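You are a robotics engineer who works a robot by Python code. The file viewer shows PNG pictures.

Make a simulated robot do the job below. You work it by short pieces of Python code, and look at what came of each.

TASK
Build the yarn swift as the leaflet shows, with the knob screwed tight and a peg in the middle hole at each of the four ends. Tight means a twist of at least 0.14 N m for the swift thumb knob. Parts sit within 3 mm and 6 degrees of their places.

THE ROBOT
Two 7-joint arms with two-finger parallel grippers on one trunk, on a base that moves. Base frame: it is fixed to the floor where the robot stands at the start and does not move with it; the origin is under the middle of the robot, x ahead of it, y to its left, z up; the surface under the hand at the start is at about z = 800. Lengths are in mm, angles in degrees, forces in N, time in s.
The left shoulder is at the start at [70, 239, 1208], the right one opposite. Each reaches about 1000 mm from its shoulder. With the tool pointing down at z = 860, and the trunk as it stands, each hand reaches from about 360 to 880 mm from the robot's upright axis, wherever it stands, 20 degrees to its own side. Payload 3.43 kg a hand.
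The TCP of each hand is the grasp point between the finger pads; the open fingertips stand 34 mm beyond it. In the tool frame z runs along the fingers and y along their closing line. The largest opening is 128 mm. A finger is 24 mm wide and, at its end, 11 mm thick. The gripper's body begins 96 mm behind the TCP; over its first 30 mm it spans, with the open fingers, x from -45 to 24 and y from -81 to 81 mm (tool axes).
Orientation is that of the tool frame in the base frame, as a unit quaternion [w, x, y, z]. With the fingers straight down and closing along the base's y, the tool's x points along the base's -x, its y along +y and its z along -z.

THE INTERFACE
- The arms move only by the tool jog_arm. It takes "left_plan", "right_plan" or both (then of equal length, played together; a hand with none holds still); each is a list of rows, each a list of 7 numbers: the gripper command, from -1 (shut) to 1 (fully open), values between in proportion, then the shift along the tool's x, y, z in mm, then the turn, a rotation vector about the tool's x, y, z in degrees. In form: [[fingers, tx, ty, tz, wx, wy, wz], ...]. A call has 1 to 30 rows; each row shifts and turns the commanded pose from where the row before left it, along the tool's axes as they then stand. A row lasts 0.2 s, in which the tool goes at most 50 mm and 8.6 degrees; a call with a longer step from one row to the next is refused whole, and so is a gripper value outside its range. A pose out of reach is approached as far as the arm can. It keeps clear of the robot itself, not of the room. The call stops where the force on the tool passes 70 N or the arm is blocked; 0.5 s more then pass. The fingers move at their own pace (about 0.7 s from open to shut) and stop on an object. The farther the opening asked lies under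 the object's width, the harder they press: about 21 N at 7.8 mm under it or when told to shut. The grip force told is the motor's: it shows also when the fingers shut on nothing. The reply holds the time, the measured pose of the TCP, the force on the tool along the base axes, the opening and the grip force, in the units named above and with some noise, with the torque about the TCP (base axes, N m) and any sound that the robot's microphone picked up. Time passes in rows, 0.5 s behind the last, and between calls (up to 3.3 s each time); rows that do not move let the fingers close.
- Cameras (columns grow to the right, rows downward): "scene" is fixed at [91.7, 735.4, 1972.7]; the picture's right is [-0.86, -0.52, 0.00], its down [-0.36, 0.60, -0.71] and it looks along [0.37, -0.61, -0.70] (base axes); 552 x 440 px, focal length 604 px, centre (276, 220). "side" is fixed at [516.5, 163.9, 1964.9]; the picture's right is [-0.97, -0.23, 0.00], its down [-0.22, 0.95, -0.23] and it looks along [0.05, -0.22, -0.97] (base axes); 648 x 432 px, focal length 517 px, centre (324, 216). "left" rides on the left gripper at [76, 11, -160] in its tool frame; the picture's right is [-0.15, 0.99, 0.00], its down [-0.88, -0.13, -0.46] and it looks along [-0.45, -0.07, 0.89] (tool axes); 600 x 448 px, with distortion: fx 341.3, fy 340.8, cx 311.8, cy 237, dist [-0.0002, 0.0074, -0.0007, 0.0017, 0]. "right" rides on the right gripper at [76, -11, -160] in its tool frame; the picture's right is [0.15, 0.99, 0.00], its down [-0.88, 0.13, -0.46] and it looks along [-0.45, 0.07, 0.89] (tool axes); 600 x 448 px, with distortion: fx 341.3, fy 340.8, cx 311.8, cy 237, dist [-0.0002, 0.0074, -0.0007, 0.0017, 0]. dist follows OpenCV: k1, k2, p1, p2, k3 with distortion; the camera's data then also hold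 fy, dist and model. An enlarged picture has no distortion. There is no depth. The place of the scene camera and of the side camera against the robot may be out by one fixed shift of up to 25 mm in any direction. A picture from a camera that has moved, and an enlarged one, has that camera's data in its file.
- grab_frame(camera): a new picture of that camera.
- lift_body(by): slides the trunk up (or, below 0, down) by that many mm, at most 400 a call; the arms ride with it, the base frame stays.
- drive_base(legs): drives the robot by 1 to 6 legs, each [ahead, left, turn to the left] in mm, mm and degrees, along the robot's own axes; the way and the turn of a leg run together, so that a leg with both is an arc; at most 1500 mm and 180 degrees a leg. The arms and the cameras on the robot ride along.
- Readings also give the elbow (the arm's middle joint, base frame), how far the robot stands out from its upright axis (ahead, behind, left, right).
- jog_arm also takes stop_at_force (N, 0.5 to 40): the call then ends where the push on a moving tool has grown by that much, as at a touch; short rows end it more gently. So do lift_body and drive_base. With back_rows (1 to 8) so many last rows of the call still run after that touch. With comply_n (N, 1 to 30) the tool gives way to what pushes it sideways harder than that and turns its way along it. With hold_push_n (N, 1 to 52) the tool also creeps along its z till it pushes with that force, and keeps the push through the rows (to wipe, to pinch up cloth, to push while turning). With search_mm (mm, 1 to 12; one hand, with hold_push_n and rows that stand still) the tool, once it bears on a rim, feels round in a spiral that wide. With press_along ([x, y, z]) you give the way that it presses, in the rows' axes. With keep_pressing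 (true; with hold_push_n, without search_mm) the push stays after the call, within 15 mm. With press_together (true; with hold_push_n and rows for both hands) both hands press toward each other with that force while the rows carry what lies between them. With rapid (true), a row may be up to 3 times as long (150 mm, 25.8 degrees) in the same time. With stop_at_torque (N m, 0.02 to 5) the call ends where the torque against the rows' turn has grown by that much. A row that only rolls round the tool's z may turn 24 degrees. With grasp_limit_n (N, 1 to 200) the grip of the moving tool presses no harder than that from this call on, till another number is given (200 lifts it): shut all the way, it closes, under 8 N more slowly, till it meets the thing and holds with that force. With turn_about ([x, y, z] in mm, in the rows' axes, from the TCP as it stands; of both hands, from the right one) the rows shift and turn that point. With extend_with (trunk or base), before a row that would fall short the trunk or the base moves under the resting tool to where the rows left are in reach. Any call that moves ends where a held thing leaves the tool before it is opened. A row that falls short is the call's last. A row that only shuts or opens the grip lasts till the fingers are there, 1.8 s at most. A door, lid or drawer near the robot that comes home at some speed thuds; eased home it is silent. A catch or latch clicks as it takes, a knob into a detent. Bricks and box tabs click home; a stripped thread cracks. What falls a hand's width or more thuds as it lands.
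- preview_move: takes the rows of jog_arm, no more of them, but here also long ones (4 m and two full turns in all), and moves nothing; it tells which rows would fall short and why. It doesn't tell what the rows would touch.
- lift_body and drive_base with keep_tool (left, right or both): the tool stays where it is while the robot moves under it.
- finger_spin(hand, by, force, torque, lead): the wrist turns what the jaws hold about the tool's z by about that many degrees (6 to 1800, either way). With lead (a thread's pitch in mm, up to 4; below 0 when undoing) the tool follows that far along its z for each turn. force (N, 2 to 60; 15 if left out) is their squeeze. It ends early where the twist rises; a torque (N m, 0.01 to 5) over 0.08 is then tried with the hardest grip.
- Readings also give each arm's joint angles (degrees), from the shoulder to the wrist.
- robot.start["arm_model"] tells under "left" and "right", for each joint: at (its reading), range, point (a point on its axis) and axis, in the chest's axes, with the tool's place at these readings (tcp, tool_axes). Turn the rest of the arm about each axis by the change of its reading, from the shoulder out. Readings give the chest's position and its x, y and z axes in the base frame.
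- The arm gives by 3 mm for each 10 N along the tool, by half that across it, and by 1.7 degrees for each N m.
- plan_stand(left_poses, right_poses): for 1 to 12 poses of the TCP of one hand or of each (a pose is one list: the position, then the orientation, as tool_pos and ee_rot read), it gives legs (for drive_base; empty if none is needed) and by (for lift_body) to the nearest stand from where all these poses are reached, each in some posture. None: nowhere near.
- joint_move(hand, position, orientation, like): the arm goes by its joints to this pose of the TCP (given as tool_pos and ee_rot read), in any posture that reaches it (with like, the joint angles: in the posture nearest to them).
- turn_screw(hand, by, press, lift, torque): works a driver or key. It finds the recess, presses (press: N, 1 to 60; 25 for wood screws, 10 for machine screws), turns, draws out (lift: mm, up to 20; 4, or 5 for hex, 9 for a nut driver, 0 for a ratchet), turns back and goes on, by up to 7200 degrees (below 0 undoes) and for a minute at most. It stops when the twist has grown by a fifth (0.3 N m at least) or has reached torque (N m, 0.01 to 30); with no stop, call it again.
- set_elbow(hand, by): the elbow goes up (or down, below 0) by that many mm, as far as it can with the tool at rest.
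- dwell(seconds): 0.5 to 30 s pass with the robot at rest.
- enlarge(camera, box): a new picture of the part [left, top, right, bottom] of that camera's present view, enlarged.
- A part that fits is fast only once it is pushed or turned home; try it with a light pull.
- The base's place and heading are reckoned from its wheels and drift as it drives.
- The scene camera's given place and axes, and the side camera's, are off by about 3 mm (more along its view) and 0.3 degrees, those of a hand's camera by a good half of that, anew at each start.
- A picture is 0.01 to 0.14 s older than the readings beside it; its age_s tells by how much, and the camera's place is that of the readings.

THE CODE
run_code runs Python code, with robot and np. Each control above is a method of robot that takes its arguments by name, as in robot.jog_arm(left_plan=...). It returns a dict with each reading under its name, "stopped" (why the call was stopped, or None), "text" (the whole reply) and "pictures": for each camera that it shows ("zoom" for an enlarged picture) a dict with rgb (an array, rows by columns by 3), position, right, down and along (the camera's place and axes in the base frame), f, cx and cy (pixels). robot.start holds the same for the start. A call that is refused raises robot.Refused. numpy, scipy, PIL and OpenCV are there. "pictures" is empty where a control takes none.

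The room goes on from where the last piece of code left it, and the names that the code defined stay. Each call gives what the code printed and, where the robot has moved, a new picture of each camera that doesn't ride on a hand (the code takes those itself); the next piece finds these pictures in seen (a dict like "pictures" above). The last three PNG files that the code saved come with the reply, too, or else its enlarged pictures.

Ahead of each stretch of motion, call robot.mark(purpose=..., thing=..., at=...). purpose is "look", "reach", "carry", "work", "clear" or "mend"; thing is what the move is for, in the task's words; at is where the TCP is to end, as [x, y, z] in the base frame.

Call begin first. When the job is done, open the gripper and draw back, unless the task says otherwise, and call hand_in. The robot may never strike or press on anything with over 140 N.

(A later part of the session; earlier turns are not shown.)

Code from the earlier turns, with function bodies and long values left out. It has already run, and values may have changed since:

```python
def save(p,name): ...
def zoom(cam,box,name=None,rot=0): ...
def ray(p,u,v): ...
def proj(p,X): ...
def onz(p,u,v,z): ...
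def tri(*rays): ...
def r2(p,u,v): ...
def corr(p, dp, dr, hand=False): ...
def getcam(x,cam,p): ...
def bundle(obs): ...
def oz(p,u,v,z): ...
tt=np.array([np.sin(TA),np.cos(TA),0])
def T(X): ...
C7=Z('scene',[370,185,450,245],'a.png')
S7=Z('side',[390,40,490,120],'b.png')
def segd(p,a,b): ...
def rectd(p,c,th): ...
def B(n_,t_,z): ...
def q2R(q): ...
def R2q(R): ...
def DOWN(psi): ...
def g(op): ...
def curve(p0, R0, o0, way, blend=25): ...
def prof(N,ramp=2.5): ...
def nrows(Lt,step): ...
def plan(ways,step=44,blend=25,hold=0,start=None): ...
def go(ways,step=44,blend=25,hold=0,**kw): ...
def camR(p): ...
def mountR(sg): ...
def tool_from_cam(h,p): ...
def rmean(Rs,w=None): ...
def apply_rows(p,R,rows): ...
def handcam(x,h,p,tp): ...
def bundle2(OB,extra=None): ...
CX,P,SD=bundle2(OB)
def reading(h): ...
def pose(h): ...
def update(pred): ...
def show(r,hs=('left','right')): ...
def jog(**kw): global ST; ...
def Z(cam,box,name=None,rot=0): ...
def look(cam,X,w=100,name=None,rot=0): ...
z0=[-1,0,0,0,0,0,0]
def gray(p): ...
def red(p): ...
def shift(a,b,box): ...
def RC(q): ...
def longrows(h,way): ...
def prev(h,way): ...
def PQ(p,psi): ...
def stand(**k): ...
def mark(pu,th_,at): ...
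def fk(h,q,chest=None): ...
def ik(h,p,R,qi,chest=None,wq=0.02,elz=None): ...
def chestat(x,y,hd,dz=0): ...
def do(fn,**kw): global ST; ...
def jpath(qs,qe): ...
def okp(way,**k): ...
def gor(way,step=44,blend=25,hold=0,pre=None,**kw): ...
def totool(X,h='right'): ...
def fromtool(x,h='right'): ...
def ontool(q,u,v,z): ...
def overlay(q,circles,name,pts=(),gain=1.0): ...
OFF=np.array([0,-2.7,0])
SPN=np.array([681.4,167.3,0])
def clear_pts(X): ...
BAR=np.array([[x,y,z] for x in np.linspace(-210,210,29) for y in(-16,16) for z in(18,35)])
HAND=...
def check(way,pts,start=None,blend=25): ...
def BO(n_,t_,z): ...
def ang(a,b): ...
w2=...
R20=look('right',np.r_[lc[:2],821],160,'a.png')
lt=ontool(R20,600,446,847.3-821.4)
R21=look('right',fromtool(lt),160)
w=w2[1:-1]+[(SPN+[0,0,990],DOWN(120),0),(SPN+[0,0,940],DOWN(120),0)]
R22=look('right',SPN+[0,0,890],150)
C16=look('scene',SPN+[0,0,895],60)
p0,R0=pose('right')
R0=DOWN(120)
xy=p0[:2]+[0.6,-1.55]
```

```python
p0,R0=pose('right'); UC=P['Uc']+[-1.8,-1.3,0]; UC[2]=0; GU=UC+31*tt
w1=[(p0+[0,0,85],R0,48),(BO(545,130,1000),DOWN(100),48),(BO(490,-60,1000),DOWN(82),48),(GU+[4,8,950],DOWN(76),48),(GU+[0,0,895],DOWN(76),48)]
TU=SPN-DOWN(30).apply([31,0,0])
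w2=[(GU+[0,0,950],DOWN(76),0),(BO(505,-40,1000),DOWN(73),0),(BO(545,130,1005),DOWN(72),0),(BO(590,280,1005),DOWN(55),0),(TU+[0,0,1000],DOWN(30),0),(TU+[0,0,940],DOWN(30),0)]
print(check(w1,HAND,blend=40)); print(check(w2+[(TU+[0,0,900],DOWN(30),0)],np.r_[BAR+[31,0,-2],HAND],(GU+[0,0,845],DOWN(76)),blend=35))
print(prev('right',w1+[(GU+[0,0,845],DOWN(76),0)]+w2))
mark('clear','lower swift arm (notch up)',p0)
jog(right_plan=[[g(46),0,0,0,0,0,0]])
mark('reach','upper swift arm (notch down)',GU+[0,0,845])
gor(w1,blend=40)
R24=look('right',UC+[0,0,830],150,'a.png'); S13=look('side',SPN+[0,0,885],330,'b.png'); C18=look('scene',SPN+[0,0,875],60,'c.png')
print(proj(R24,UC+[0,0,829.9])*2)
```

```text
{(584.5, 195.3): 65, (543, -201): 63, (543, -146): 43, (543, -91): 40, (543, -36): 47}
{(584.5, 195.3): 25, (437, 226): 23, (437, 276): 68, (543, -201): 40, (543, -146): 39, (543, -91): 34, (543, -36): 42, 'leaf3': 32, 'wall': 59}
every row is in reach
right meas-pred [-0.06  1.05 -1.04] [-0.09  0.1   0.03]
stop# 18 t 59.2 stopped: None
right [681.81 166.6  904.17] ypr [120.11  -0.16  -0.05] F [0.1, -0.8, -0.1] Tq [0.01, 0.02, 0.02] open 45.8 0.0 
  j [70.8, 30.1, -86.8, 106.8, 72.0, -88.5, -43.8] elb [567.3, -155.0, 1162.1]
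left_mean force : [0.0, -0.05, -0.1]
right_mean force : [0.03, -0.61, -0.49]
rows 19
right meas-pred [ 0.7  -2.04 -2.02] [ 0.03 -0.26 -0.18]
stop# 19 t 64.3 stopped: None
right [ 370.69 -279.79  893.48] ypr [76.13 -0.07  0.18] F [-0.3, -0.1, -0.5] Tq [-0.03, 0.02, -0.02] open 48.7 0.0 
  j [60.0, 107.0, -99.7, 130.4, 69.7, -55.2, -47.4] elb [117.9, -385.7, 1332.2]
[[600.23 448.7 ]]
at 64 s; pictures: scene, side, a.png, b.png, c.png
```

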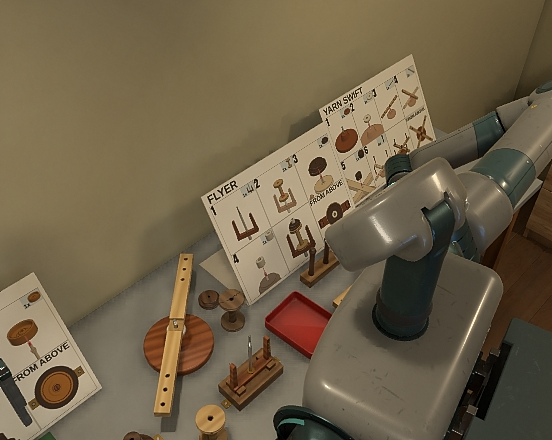

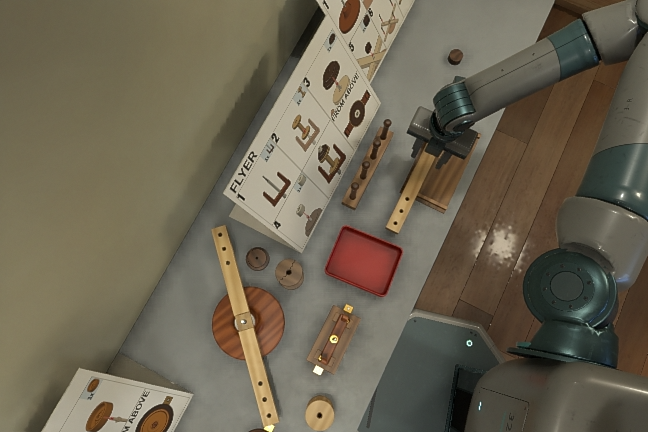

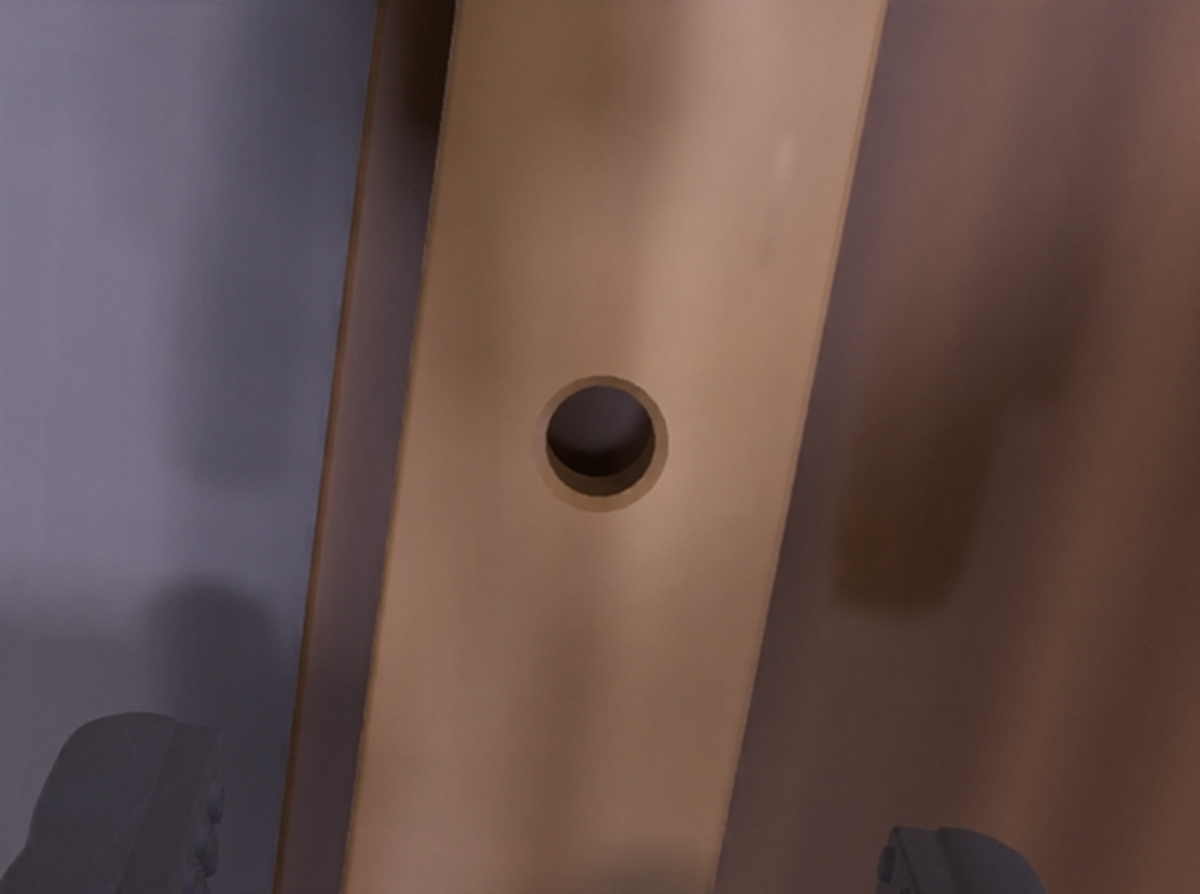

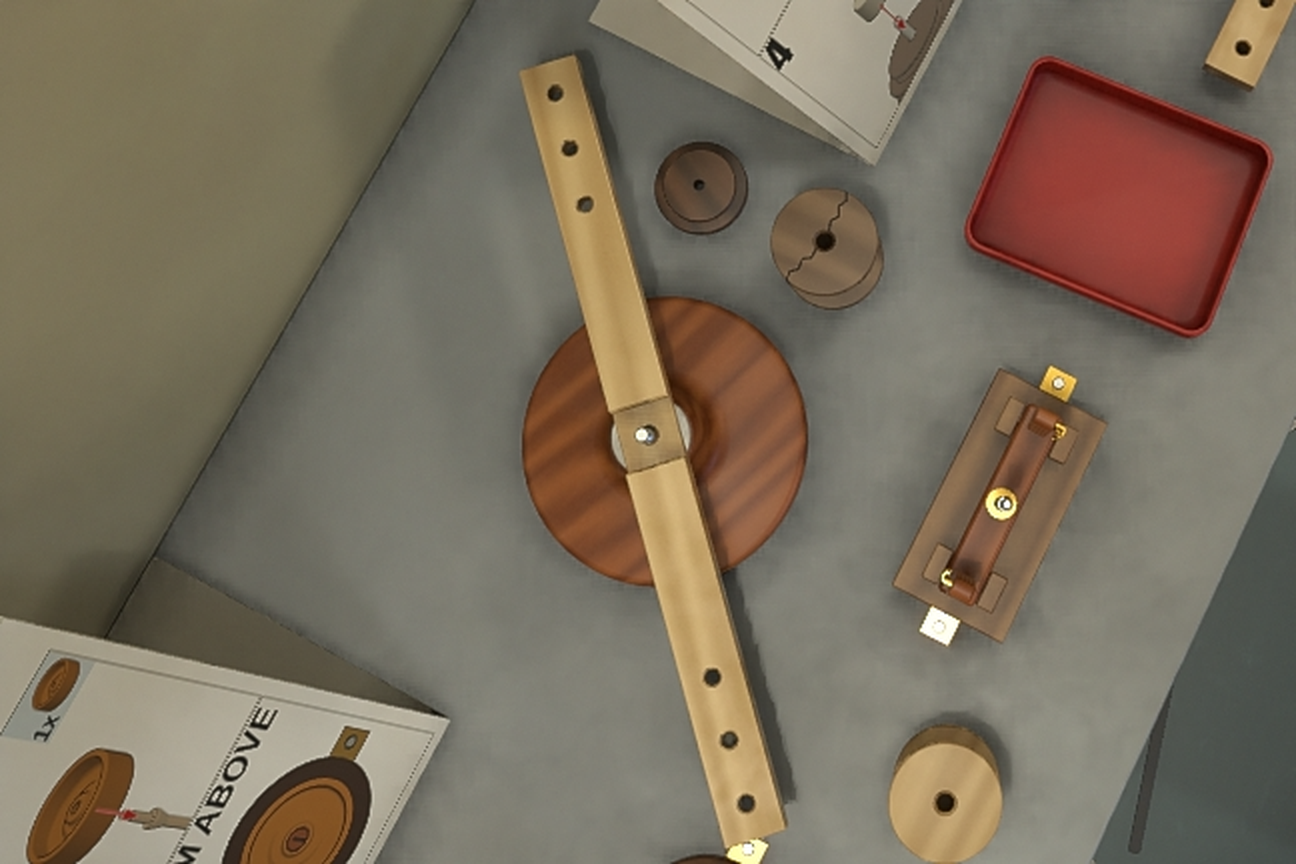

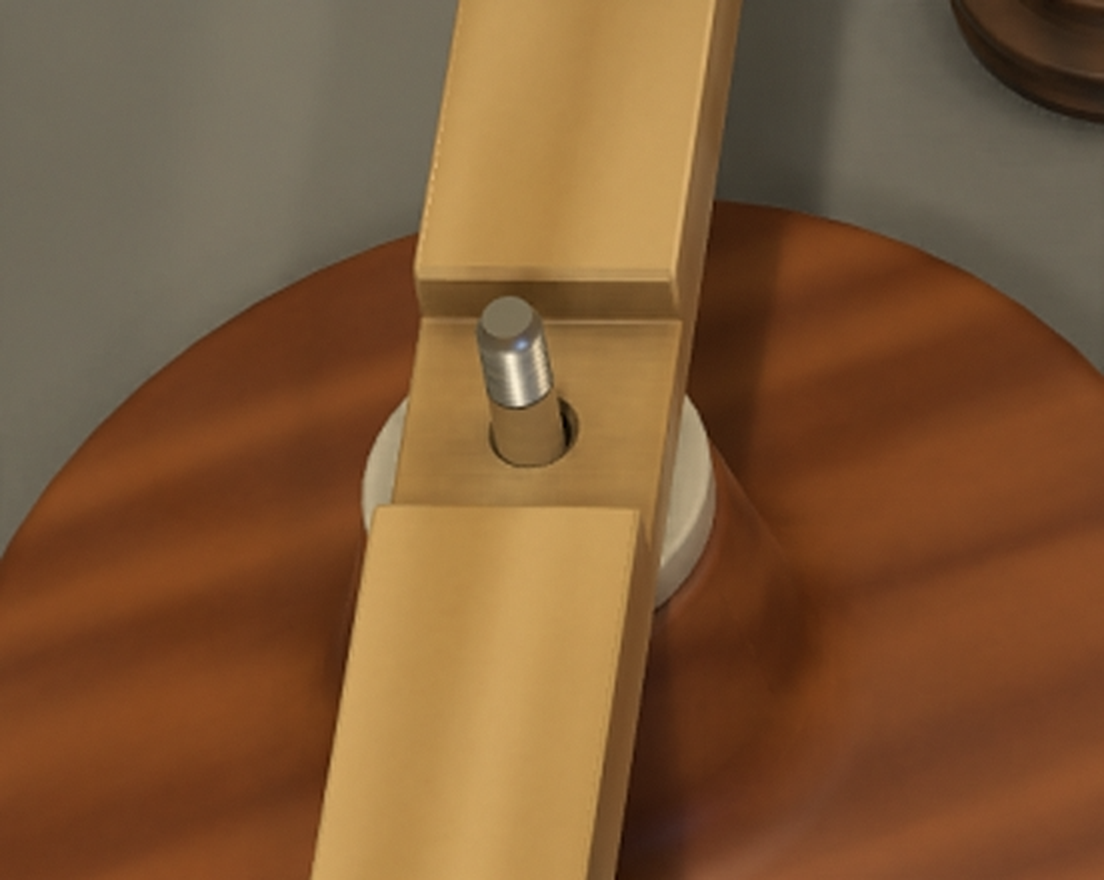

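```python
la=ang(oz(S13,555,93,886),oz(S13,746,803,886)); print('lower dir',la)
uc=oz(R24,600.5,444,829.9); print(uc,ang(oz(R24,457,0,829.9),oz(R24,343,890,829.9)))
GU=np.r_[uc[:2],845.0]+31*tt
pl=plan({'right':[(GU,DOWN(76.05),44)]},step=22,hold=1); pl['right_plan'].append(z0); jog(**pl)
zg=pose('right')[0][2]; box=[230,75,390,195]
R25=Z('right',box,'a.png')
mark('carry','upper swift arm (notch down)',TU+[0,0,901])
p0,R0=pose('right'); gor([(p0+[0,0,45],DOWN(76),0)],step=20)
R26=Z('right',box,'b.png')
```

```text
lower dir 120.26848260487418
[ 362.64 -308.72  829.9 ] 76.1457986904038
right meas-pred [-0.85  0.13  0.  ] [ 0.16 -0.02  0.04]
stop# 20 t 66.2 stopped: None
right [ 369.68 -278.57  845.  ] ypr [76.03 -0.08 -0.01] F [0.6, 0.7, 0.0] Tq [0.09, -0.02, 0.0] open 31.5 21.2 
  j [59.5, 102.4, -106.7, 127.0, 62.7, -49.8, -42.5] elb [144.3, -390.4, 1308.8]
left_mean force : [0.01, 0.12, 0.03]
right_mean force : [0.45, 0.22, -0.16]
rows 4
right meas-pred [-0.72  1.46 -0.99] [ 0.07 -0.17 -0.1 ]
stop# 21 t 67.4 stopped: None
right [ 369.33 -277.84  889.5 ] ypr [76.05 -0.05  0.07] F [-0.6, 0.1, -1.0] Tq [0.07, 0.0, -0.01] open 31.5 21.4 
  j [60.0, 106.8, -100.5, 130.7, 68.5, -54.9, -46.4] elb [117.5, -385.3, 1327.3]
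at 67 s; pictures: scene, side, a.png, b.png
```

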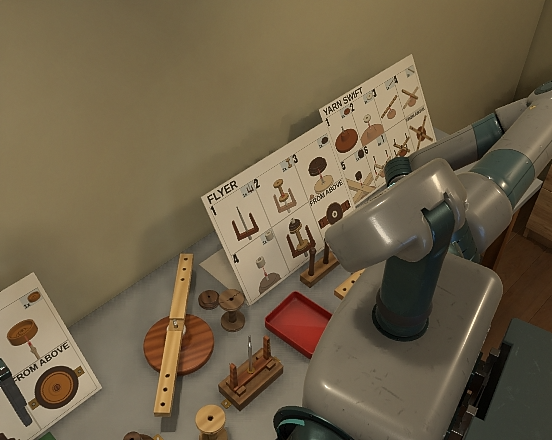

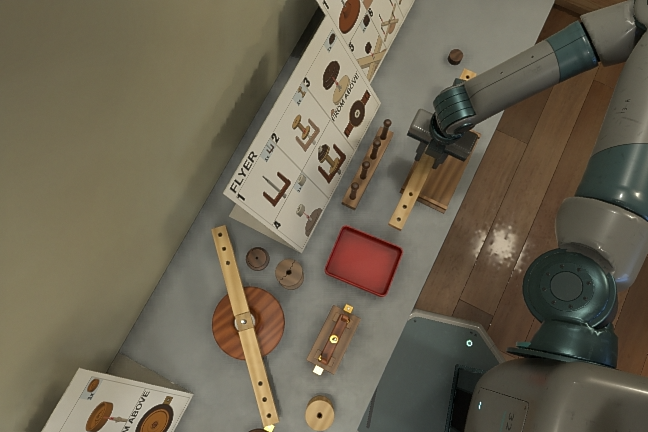

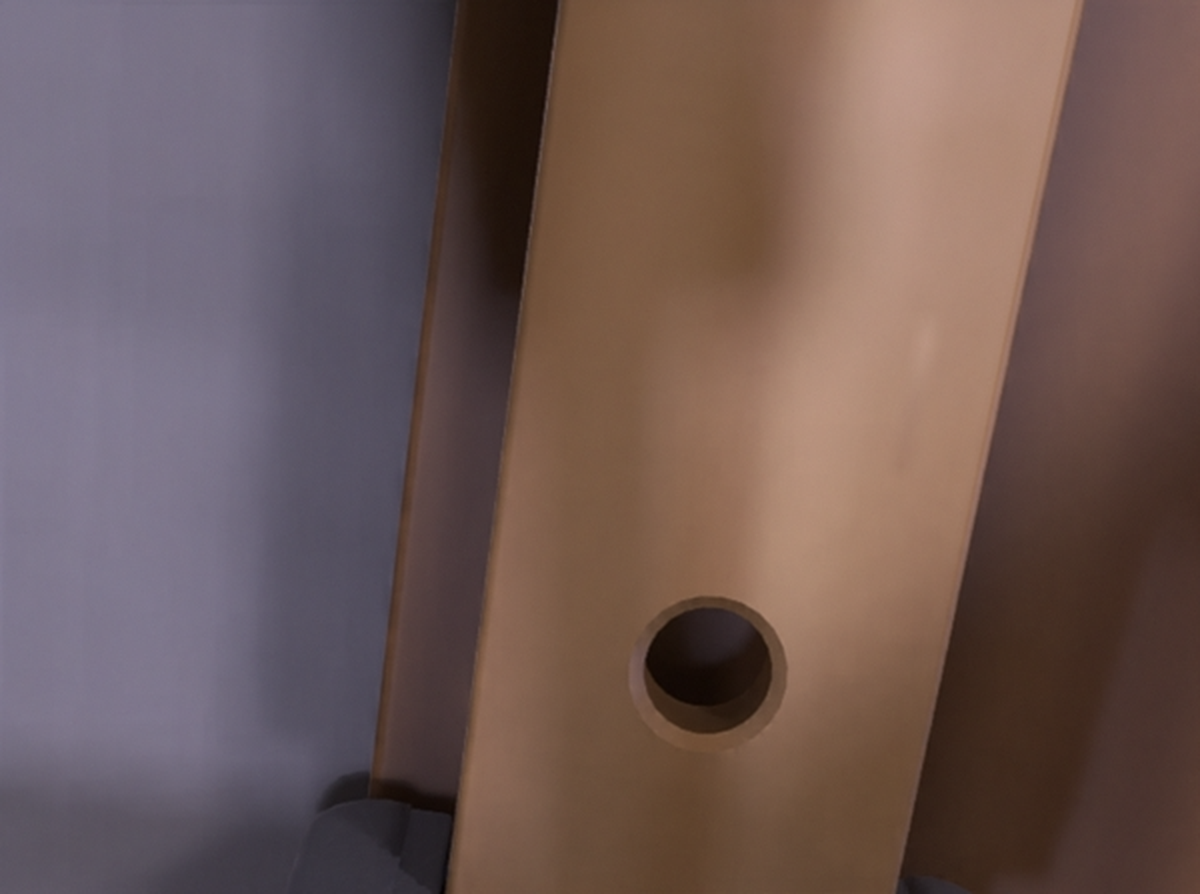

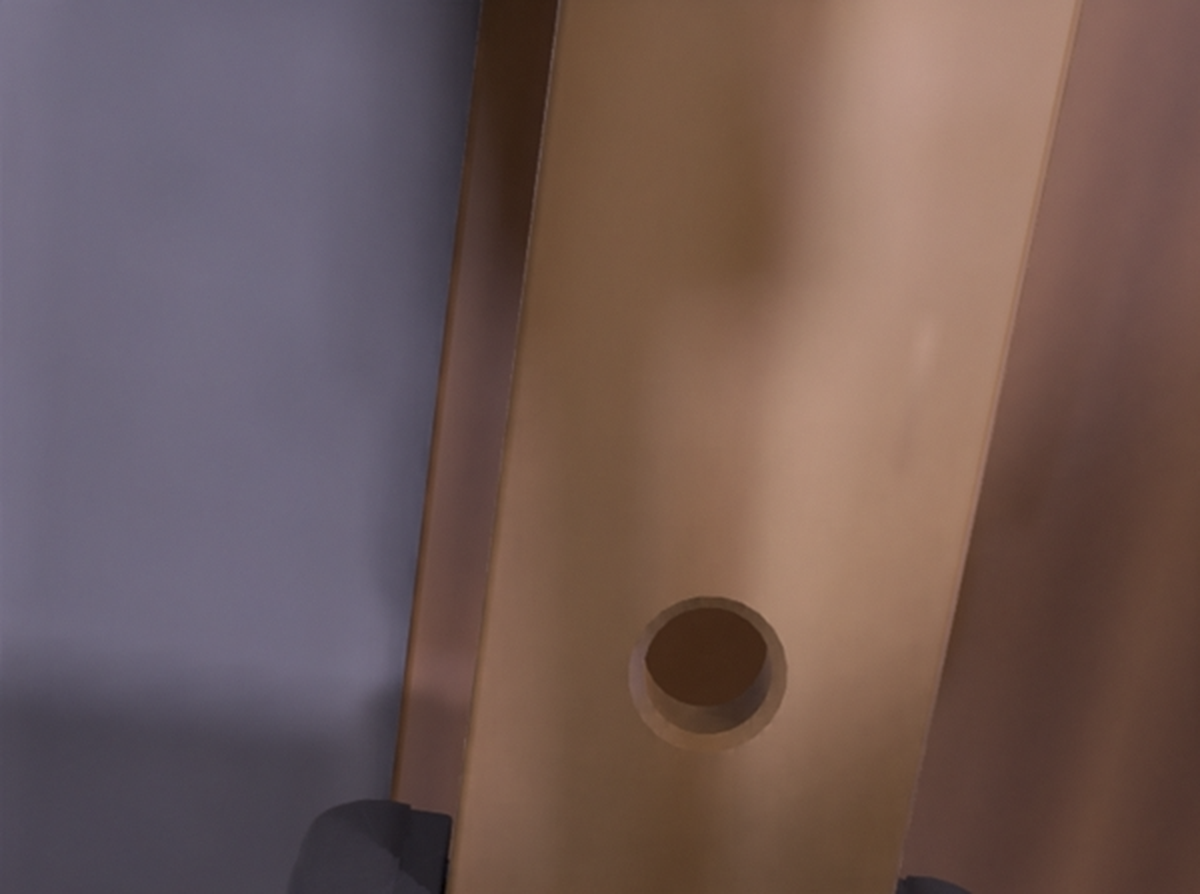

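```python
ut=ontool(R26,708,674,zg-829.9); e1=ontool(R26,559,0,15.1)-ontool(R26,447,890,15.1); e2=ontool(R26,1083,0,15.1)-ontool(R26,900,876,15.1)
print(ut,np.degrees(np.arctan2(e1[1],e1[0])),np.degrees(np.arctan2(e2[1],e2[0])))
SPN=np.array([681.6,167.0,0]); RU=DOWN(30.15); TU=SPN-RU.apply(ut*[1,1,0]); p0,R0=pose('right')
w2=[(p0+[0,0,60],DOWN(76),0),(BO(505,-40,1005),DOWN(73),0),(BO(545,130,1005),DOWN(72),0),(BO(590,280,1008),DOWN(55),0),(TU+[0,0,1005],RU,0),(TU+[0,0,932],RU,0)]
print(check(w2,np.r_[BAR+[31,0,-2],HAND],blend=35))
gor(w2,step=40,blend=35)
R27=look('right',SPN+[0,0,900],170); overlay(R27,[(fromtool(ut),5.5),(SPN+[0,0,902],3),(SPN+[0,0,868.5],21)],'a.png',gain=1.2)
C19=look('scene',SPN+[0,0,895],70); overlay(C19,[(fromtool(ut)-OFF,5.5)],'b.png',gain=1.3)
look('side',SPN+[0,0,890],330,'c.png'); print(fromtool(ut))
```

```text
[30.89  0.24 15.1 ] 0.037134964357270095 -0.07060161554060398
{(584.5, 195.3): 26, (437, 226): 25, (437, 276): 69, (543, -201): 56, (543, -146): 41, (543, -91): 37, (543, -36): 46, 'leaf3': 31, 'wall': 59}
rows 22
right meas-pred [ 0.95 -1.28 -1.79] [ 0.16 -0.01 -0.09]
stop# 22 t 72.9 stopped: None
right [709.15 181.35 930.66] ypr [30.22 -0.07 -0.1 ] F [-0.8, 0.4, -1.6] Tq [0.04, -0.05, -0.03] open 31.5 21.1 
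  j [70.8, 27.0, -81.5, 102.1, 72.8, -93.1, 43.0] elb [578.7, -130.9, 1162.7]
[682.35 165.98 915.55]
at 73 s; pictures: scene, side, a.png, b.png, c.png
```

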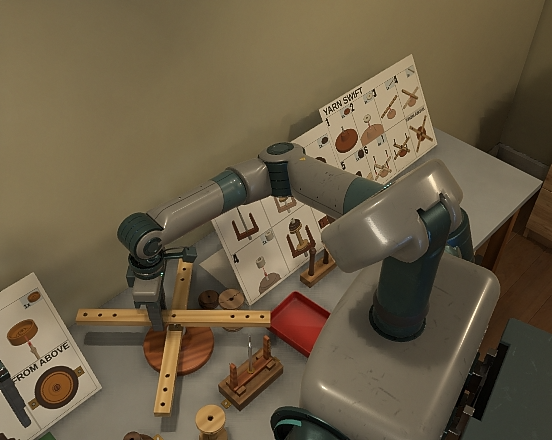

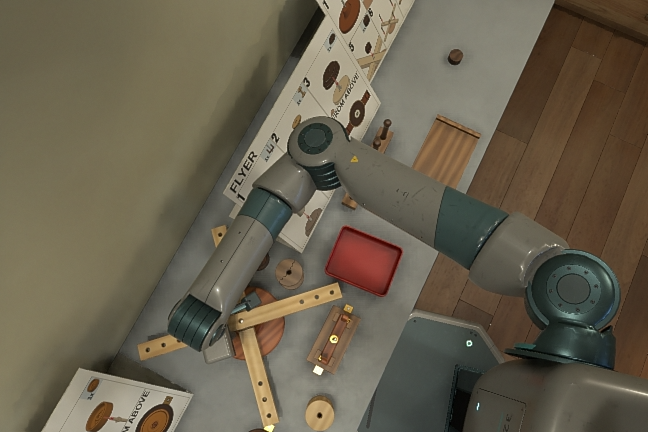

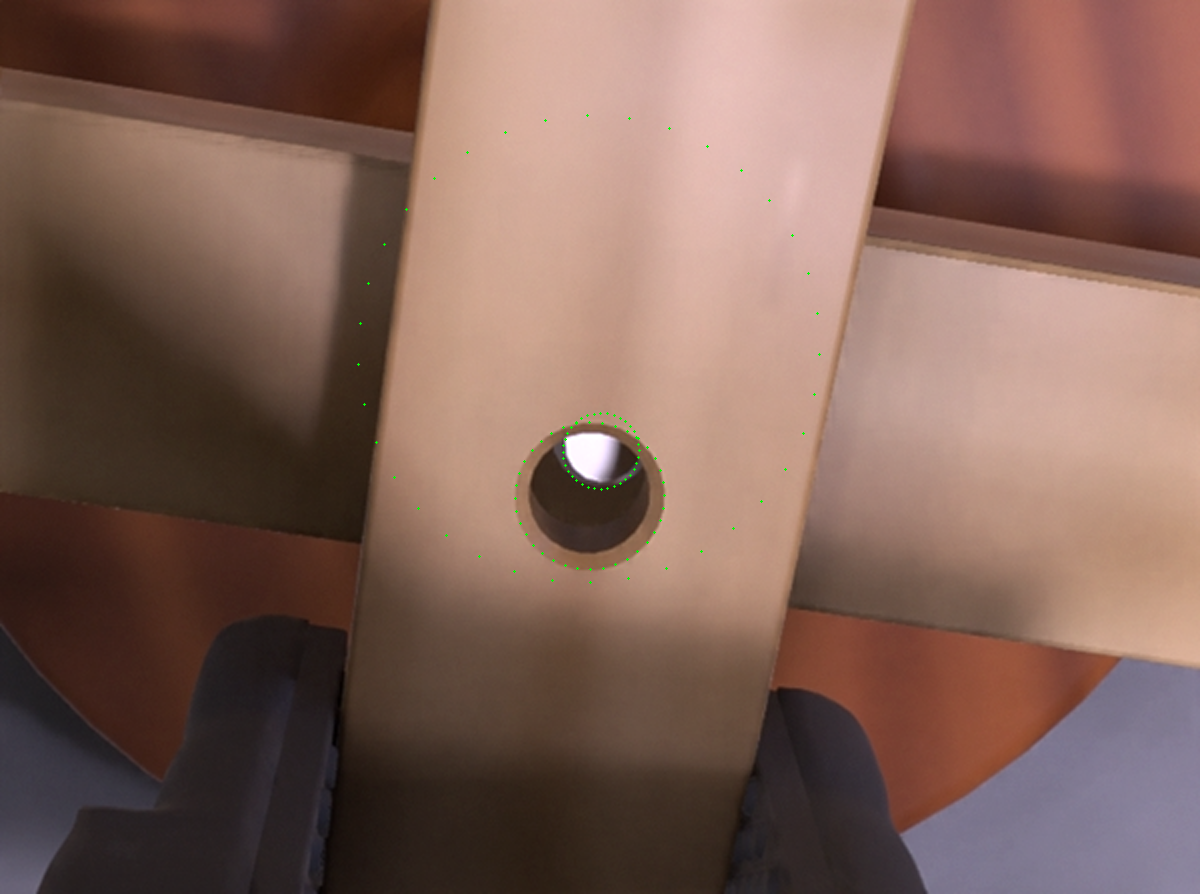

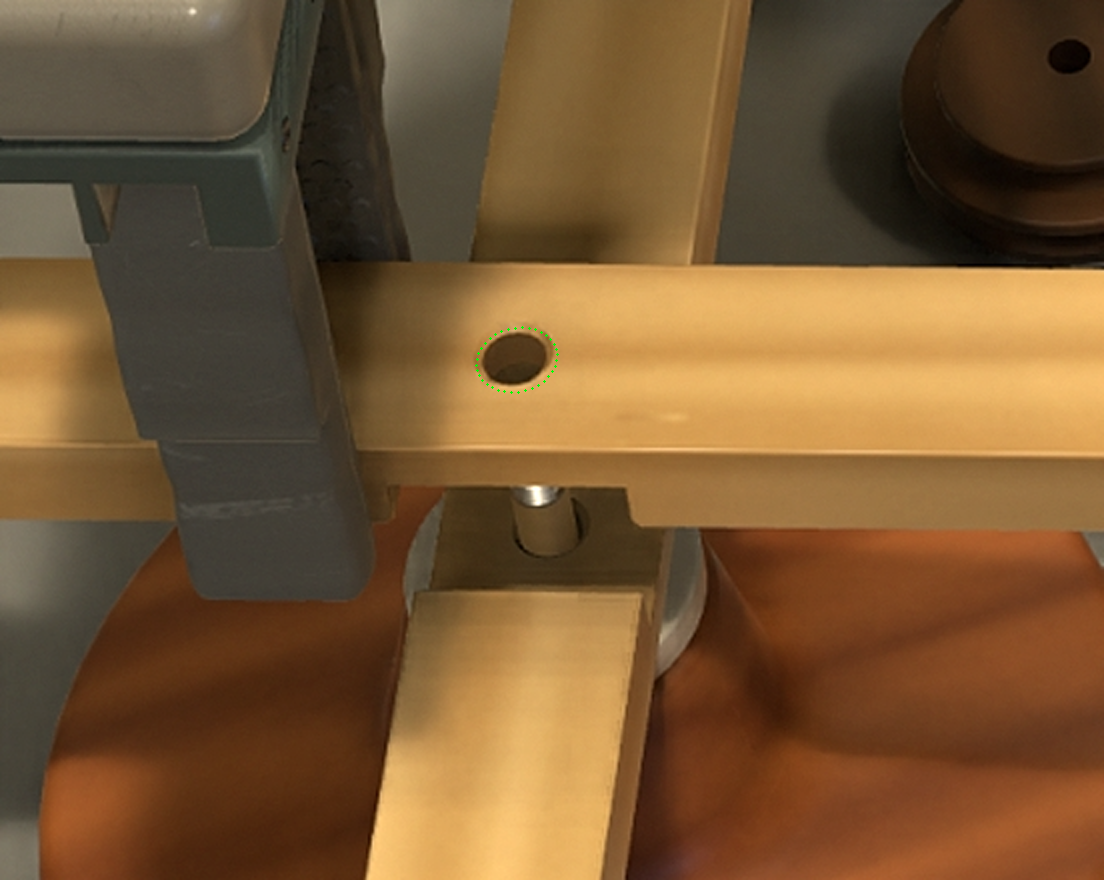

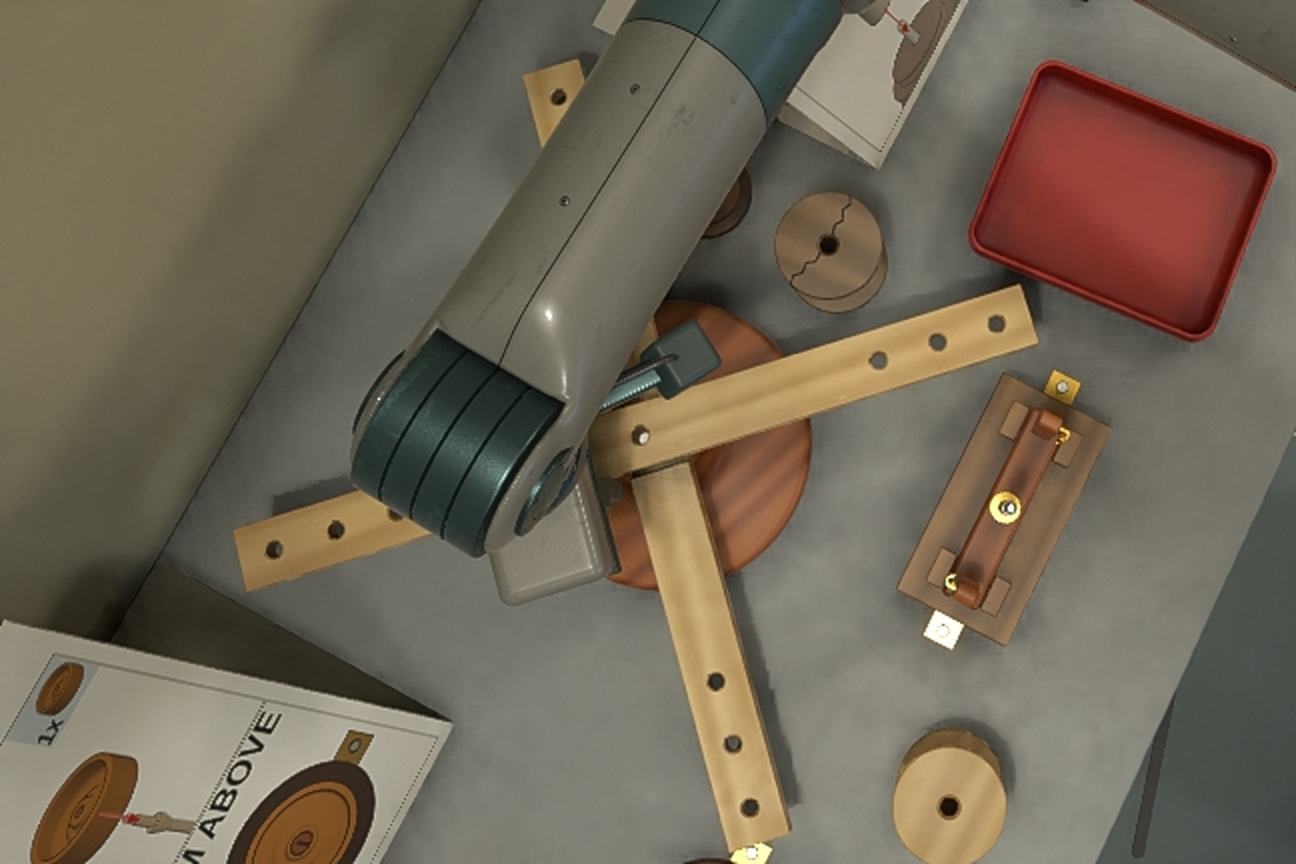

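```python
e=ontool(R27,1195,666,44.5)-ontool(R27,3,492,44.5); print('lower edge in tool',np.degrees(np.arctan2(e[1],e[0])),ontool(R27,3,492,44.5),ontool(R27,3,100,44.5))
p0,R0=pose('right'); xy=p0[:2]+[-1.0,0.85]
gor([(np.r_[xy,927.5],RU,0),(np.r_[xy,899.0],RU,0)],step=4,blend=0,hold=2,stop_at_force=5)
R28=look('right',SPN+[0,0,890],170,'a.png'); C20=look('scene',SPN+[0,0,880],70,'b.png')
```

```text
lower edge in tool 90.05567333075972 [ 16.09 -47.54  44.5 ] [ 47.98 -49.24  44.5 ]
rows 13
right meas-pred [ 0.49 -0.48  0.31] [ 0.17  0.03 -0.02]
stop# 23 t 75.7 stopped: None
right [708.39 181.96 899.15] ypr [30.16 -0.03 -0.08] F [0.8, 1.4, 2.2] Tq [0.04, -0.01, -0.02] open 31.5 21.2 
  j [69.1, 26.8, -83.6, 100.6, 70.8, -90.3, 42.4] elb [570.7, -130.2, 1146.6]
left_mean force : [-0.03, 0.21, -0.17]
right_mean force : [0.18, 0.43, 1.71]
at 76 s; pictures: scene, side, a.png, b.png
```

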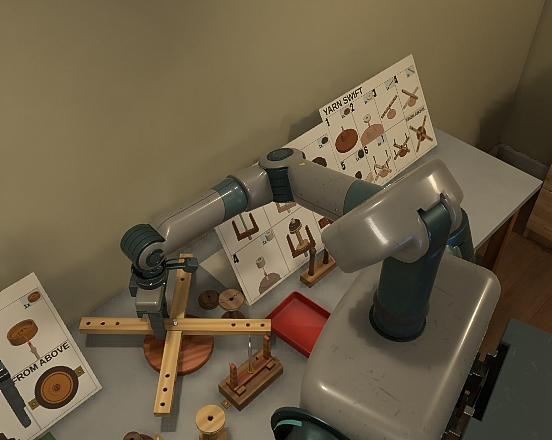

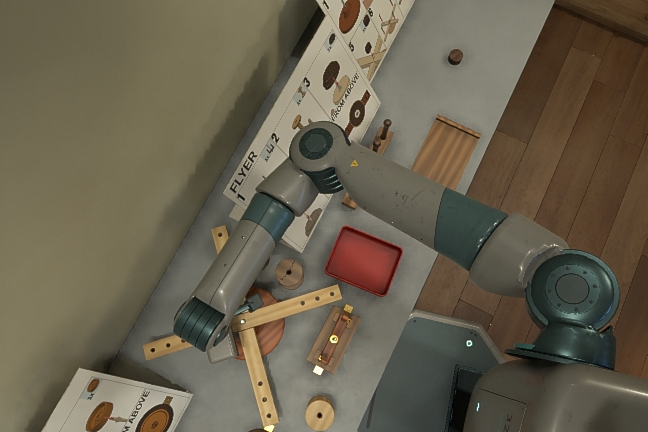

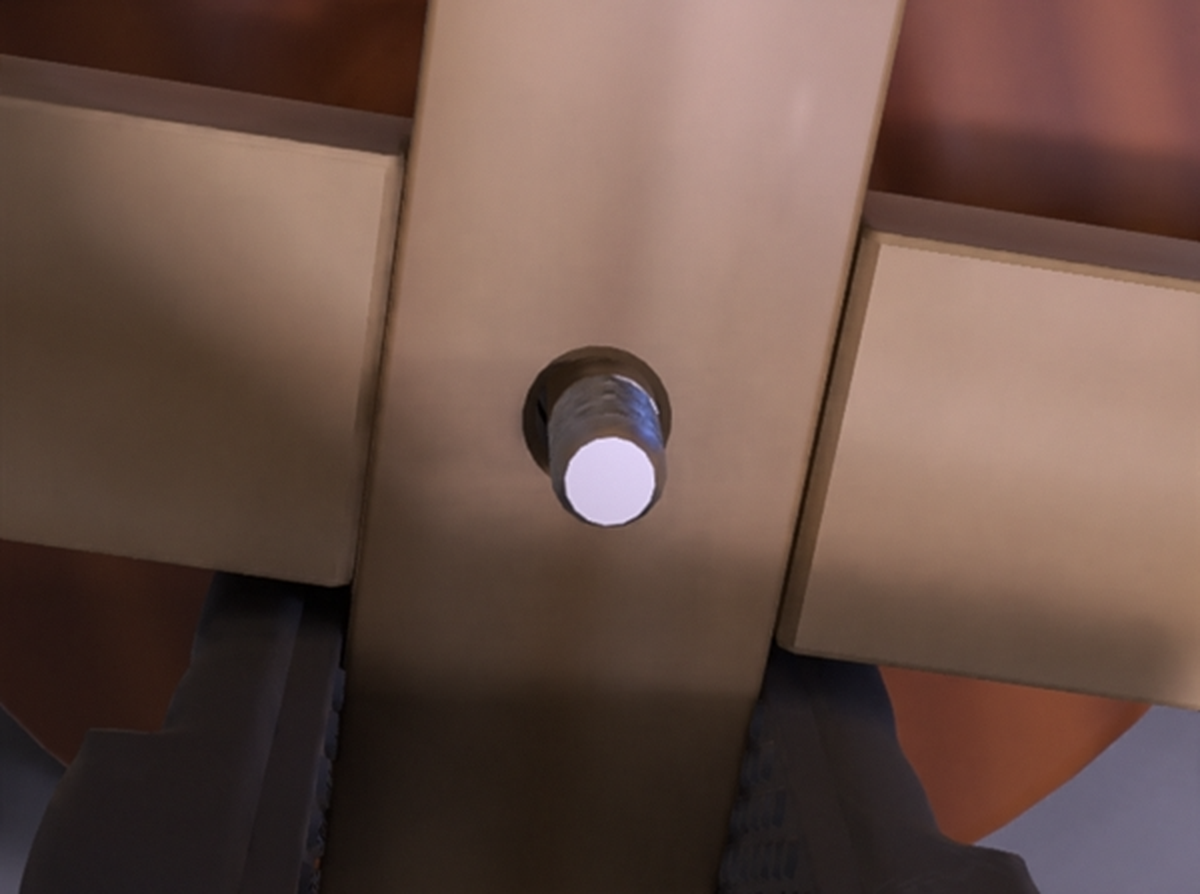

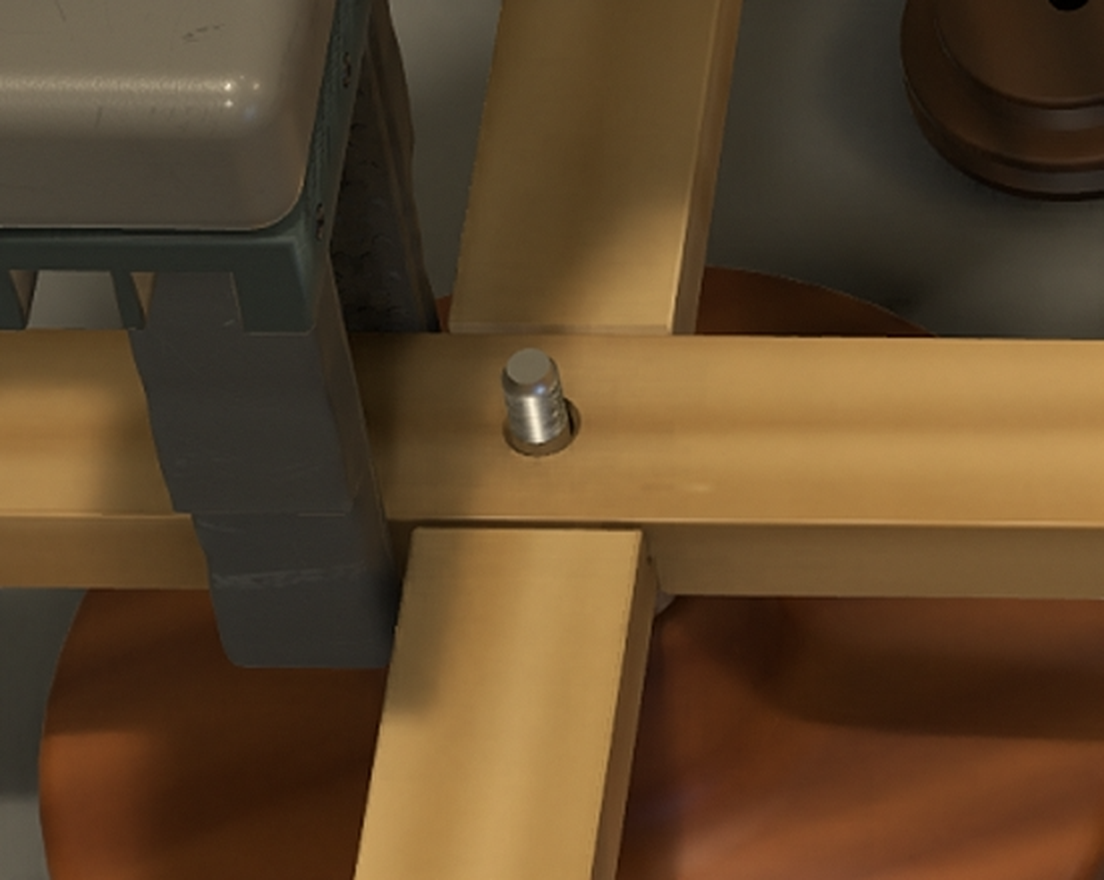

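```python
print('tip now',oz(R28,610,481,901.5))
kn=tri(r2(RC(S7),826,162),r2(RC(C7),897,269))[0]; print(kn); KC=kn*[1,1,0]+[-2.4,-1.5,0]
p0,R0=pose('right')
w1=[(p0+[0,0,90],R0,48),(BO(560,130,1005),DOWN(35),50),(BO(495,-60,1005),DOWN(42),54),(BO(478,-260,985),DOWN(50),56),(KC+[4,16,925],DOWN(60),56),(KC+[0,0,885],DOWN(60),56)]
w2=[(KC+[0,0,890],DOWN(60),0),(BO(475,-260,990),DOWN(95),0),(BO(500,-60,1005),DOWN(130),0),(BO(550,130,1005),DOWN(170),0),(SPN+[0,0,1000],DOWN(210),0),(SPN+[0,0,945],DOWN(210),0)]
print(check(w1,HAND,blend=40),check(w2,HAND,(KC+[0,0,836],DOWN(60)),blend=40))
tx=prev('right',w1+[(KC+[0,0,836],DOWN(60),0)]+w2+[(SPN+[0,0,935],DOWN(a),0) for a in(110,10,-80)]); print(tx)
if tx.startswith('every'):
    mark('clear','upper swift arm (notch down)',p0)
    jog(right_plan=[[g(46),0,0,0,0,0,0]])
    mark('reach','swift thumb knob',KC+[0,0,836.5])
    gor(w1,blend=40)
    R29=look('right',KC+[0,0,815],120,'a.png'); S14=look('side',SPN+[0,0,885],330,'b.png'); C21=look('scene',SPN+[0,0,885],50,'c.png')
    print(proj(R29,KC+[0,0,819])*2)
```

```text
tip now [680.93 166.57 901.5 ]
[ 345.15 -578.86  818.74]
{(543, -201): 42, (543, -146): 47, (543, -91): 52, (543, -36): 55, 'flyerL': 61} {(543, -201): 44, (543, -146): 47, (543, -91): 51, (543, -36): 54}
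every row is in reach
right meas-pred [ 0.11 -0.07  0.4 ] [ 0.21  0.08 -0.02]
stop# 24 t 77.2 stopped: None
right [708.45 181.92 899.35] ypr [30.17 -0.05 -0.19] F [0.3, 0.7, 0.6] Tq [-0.01, -0.02, -0.01] open 45.6 0.0 
  j [69.1, 26.6, -83.6, 100.4, 70.9, -90.4, 42.4] elb [574.1, -127.2, 1146.7]
left_mean force : [0.04, 0.35, 0.46]
right_mean force : [-0.55, -0.31, -0.07]
rows 25
right meas-pred [-3.24  2.32 -1.9 ] [-0.36 -0.04  0.34]
stop# 25 t 83.3 stopped: None
right [ 339.5  -578.04  883.1 ] ypr [59.66  0.28  0.22] F [-0.2, 0.3, -0.2] Tq [0.02, -0.01, 0.03] open 54.8 0.0 
  j [67.1, 104.0, -106.4, 74.9, 108.0, -55.1, -95.6] elb [129.1, -386.8, 1308.2]
[[603.26 465.25]]
at 83 s; pictures: scene, side, a.png, b.png, c.png
```

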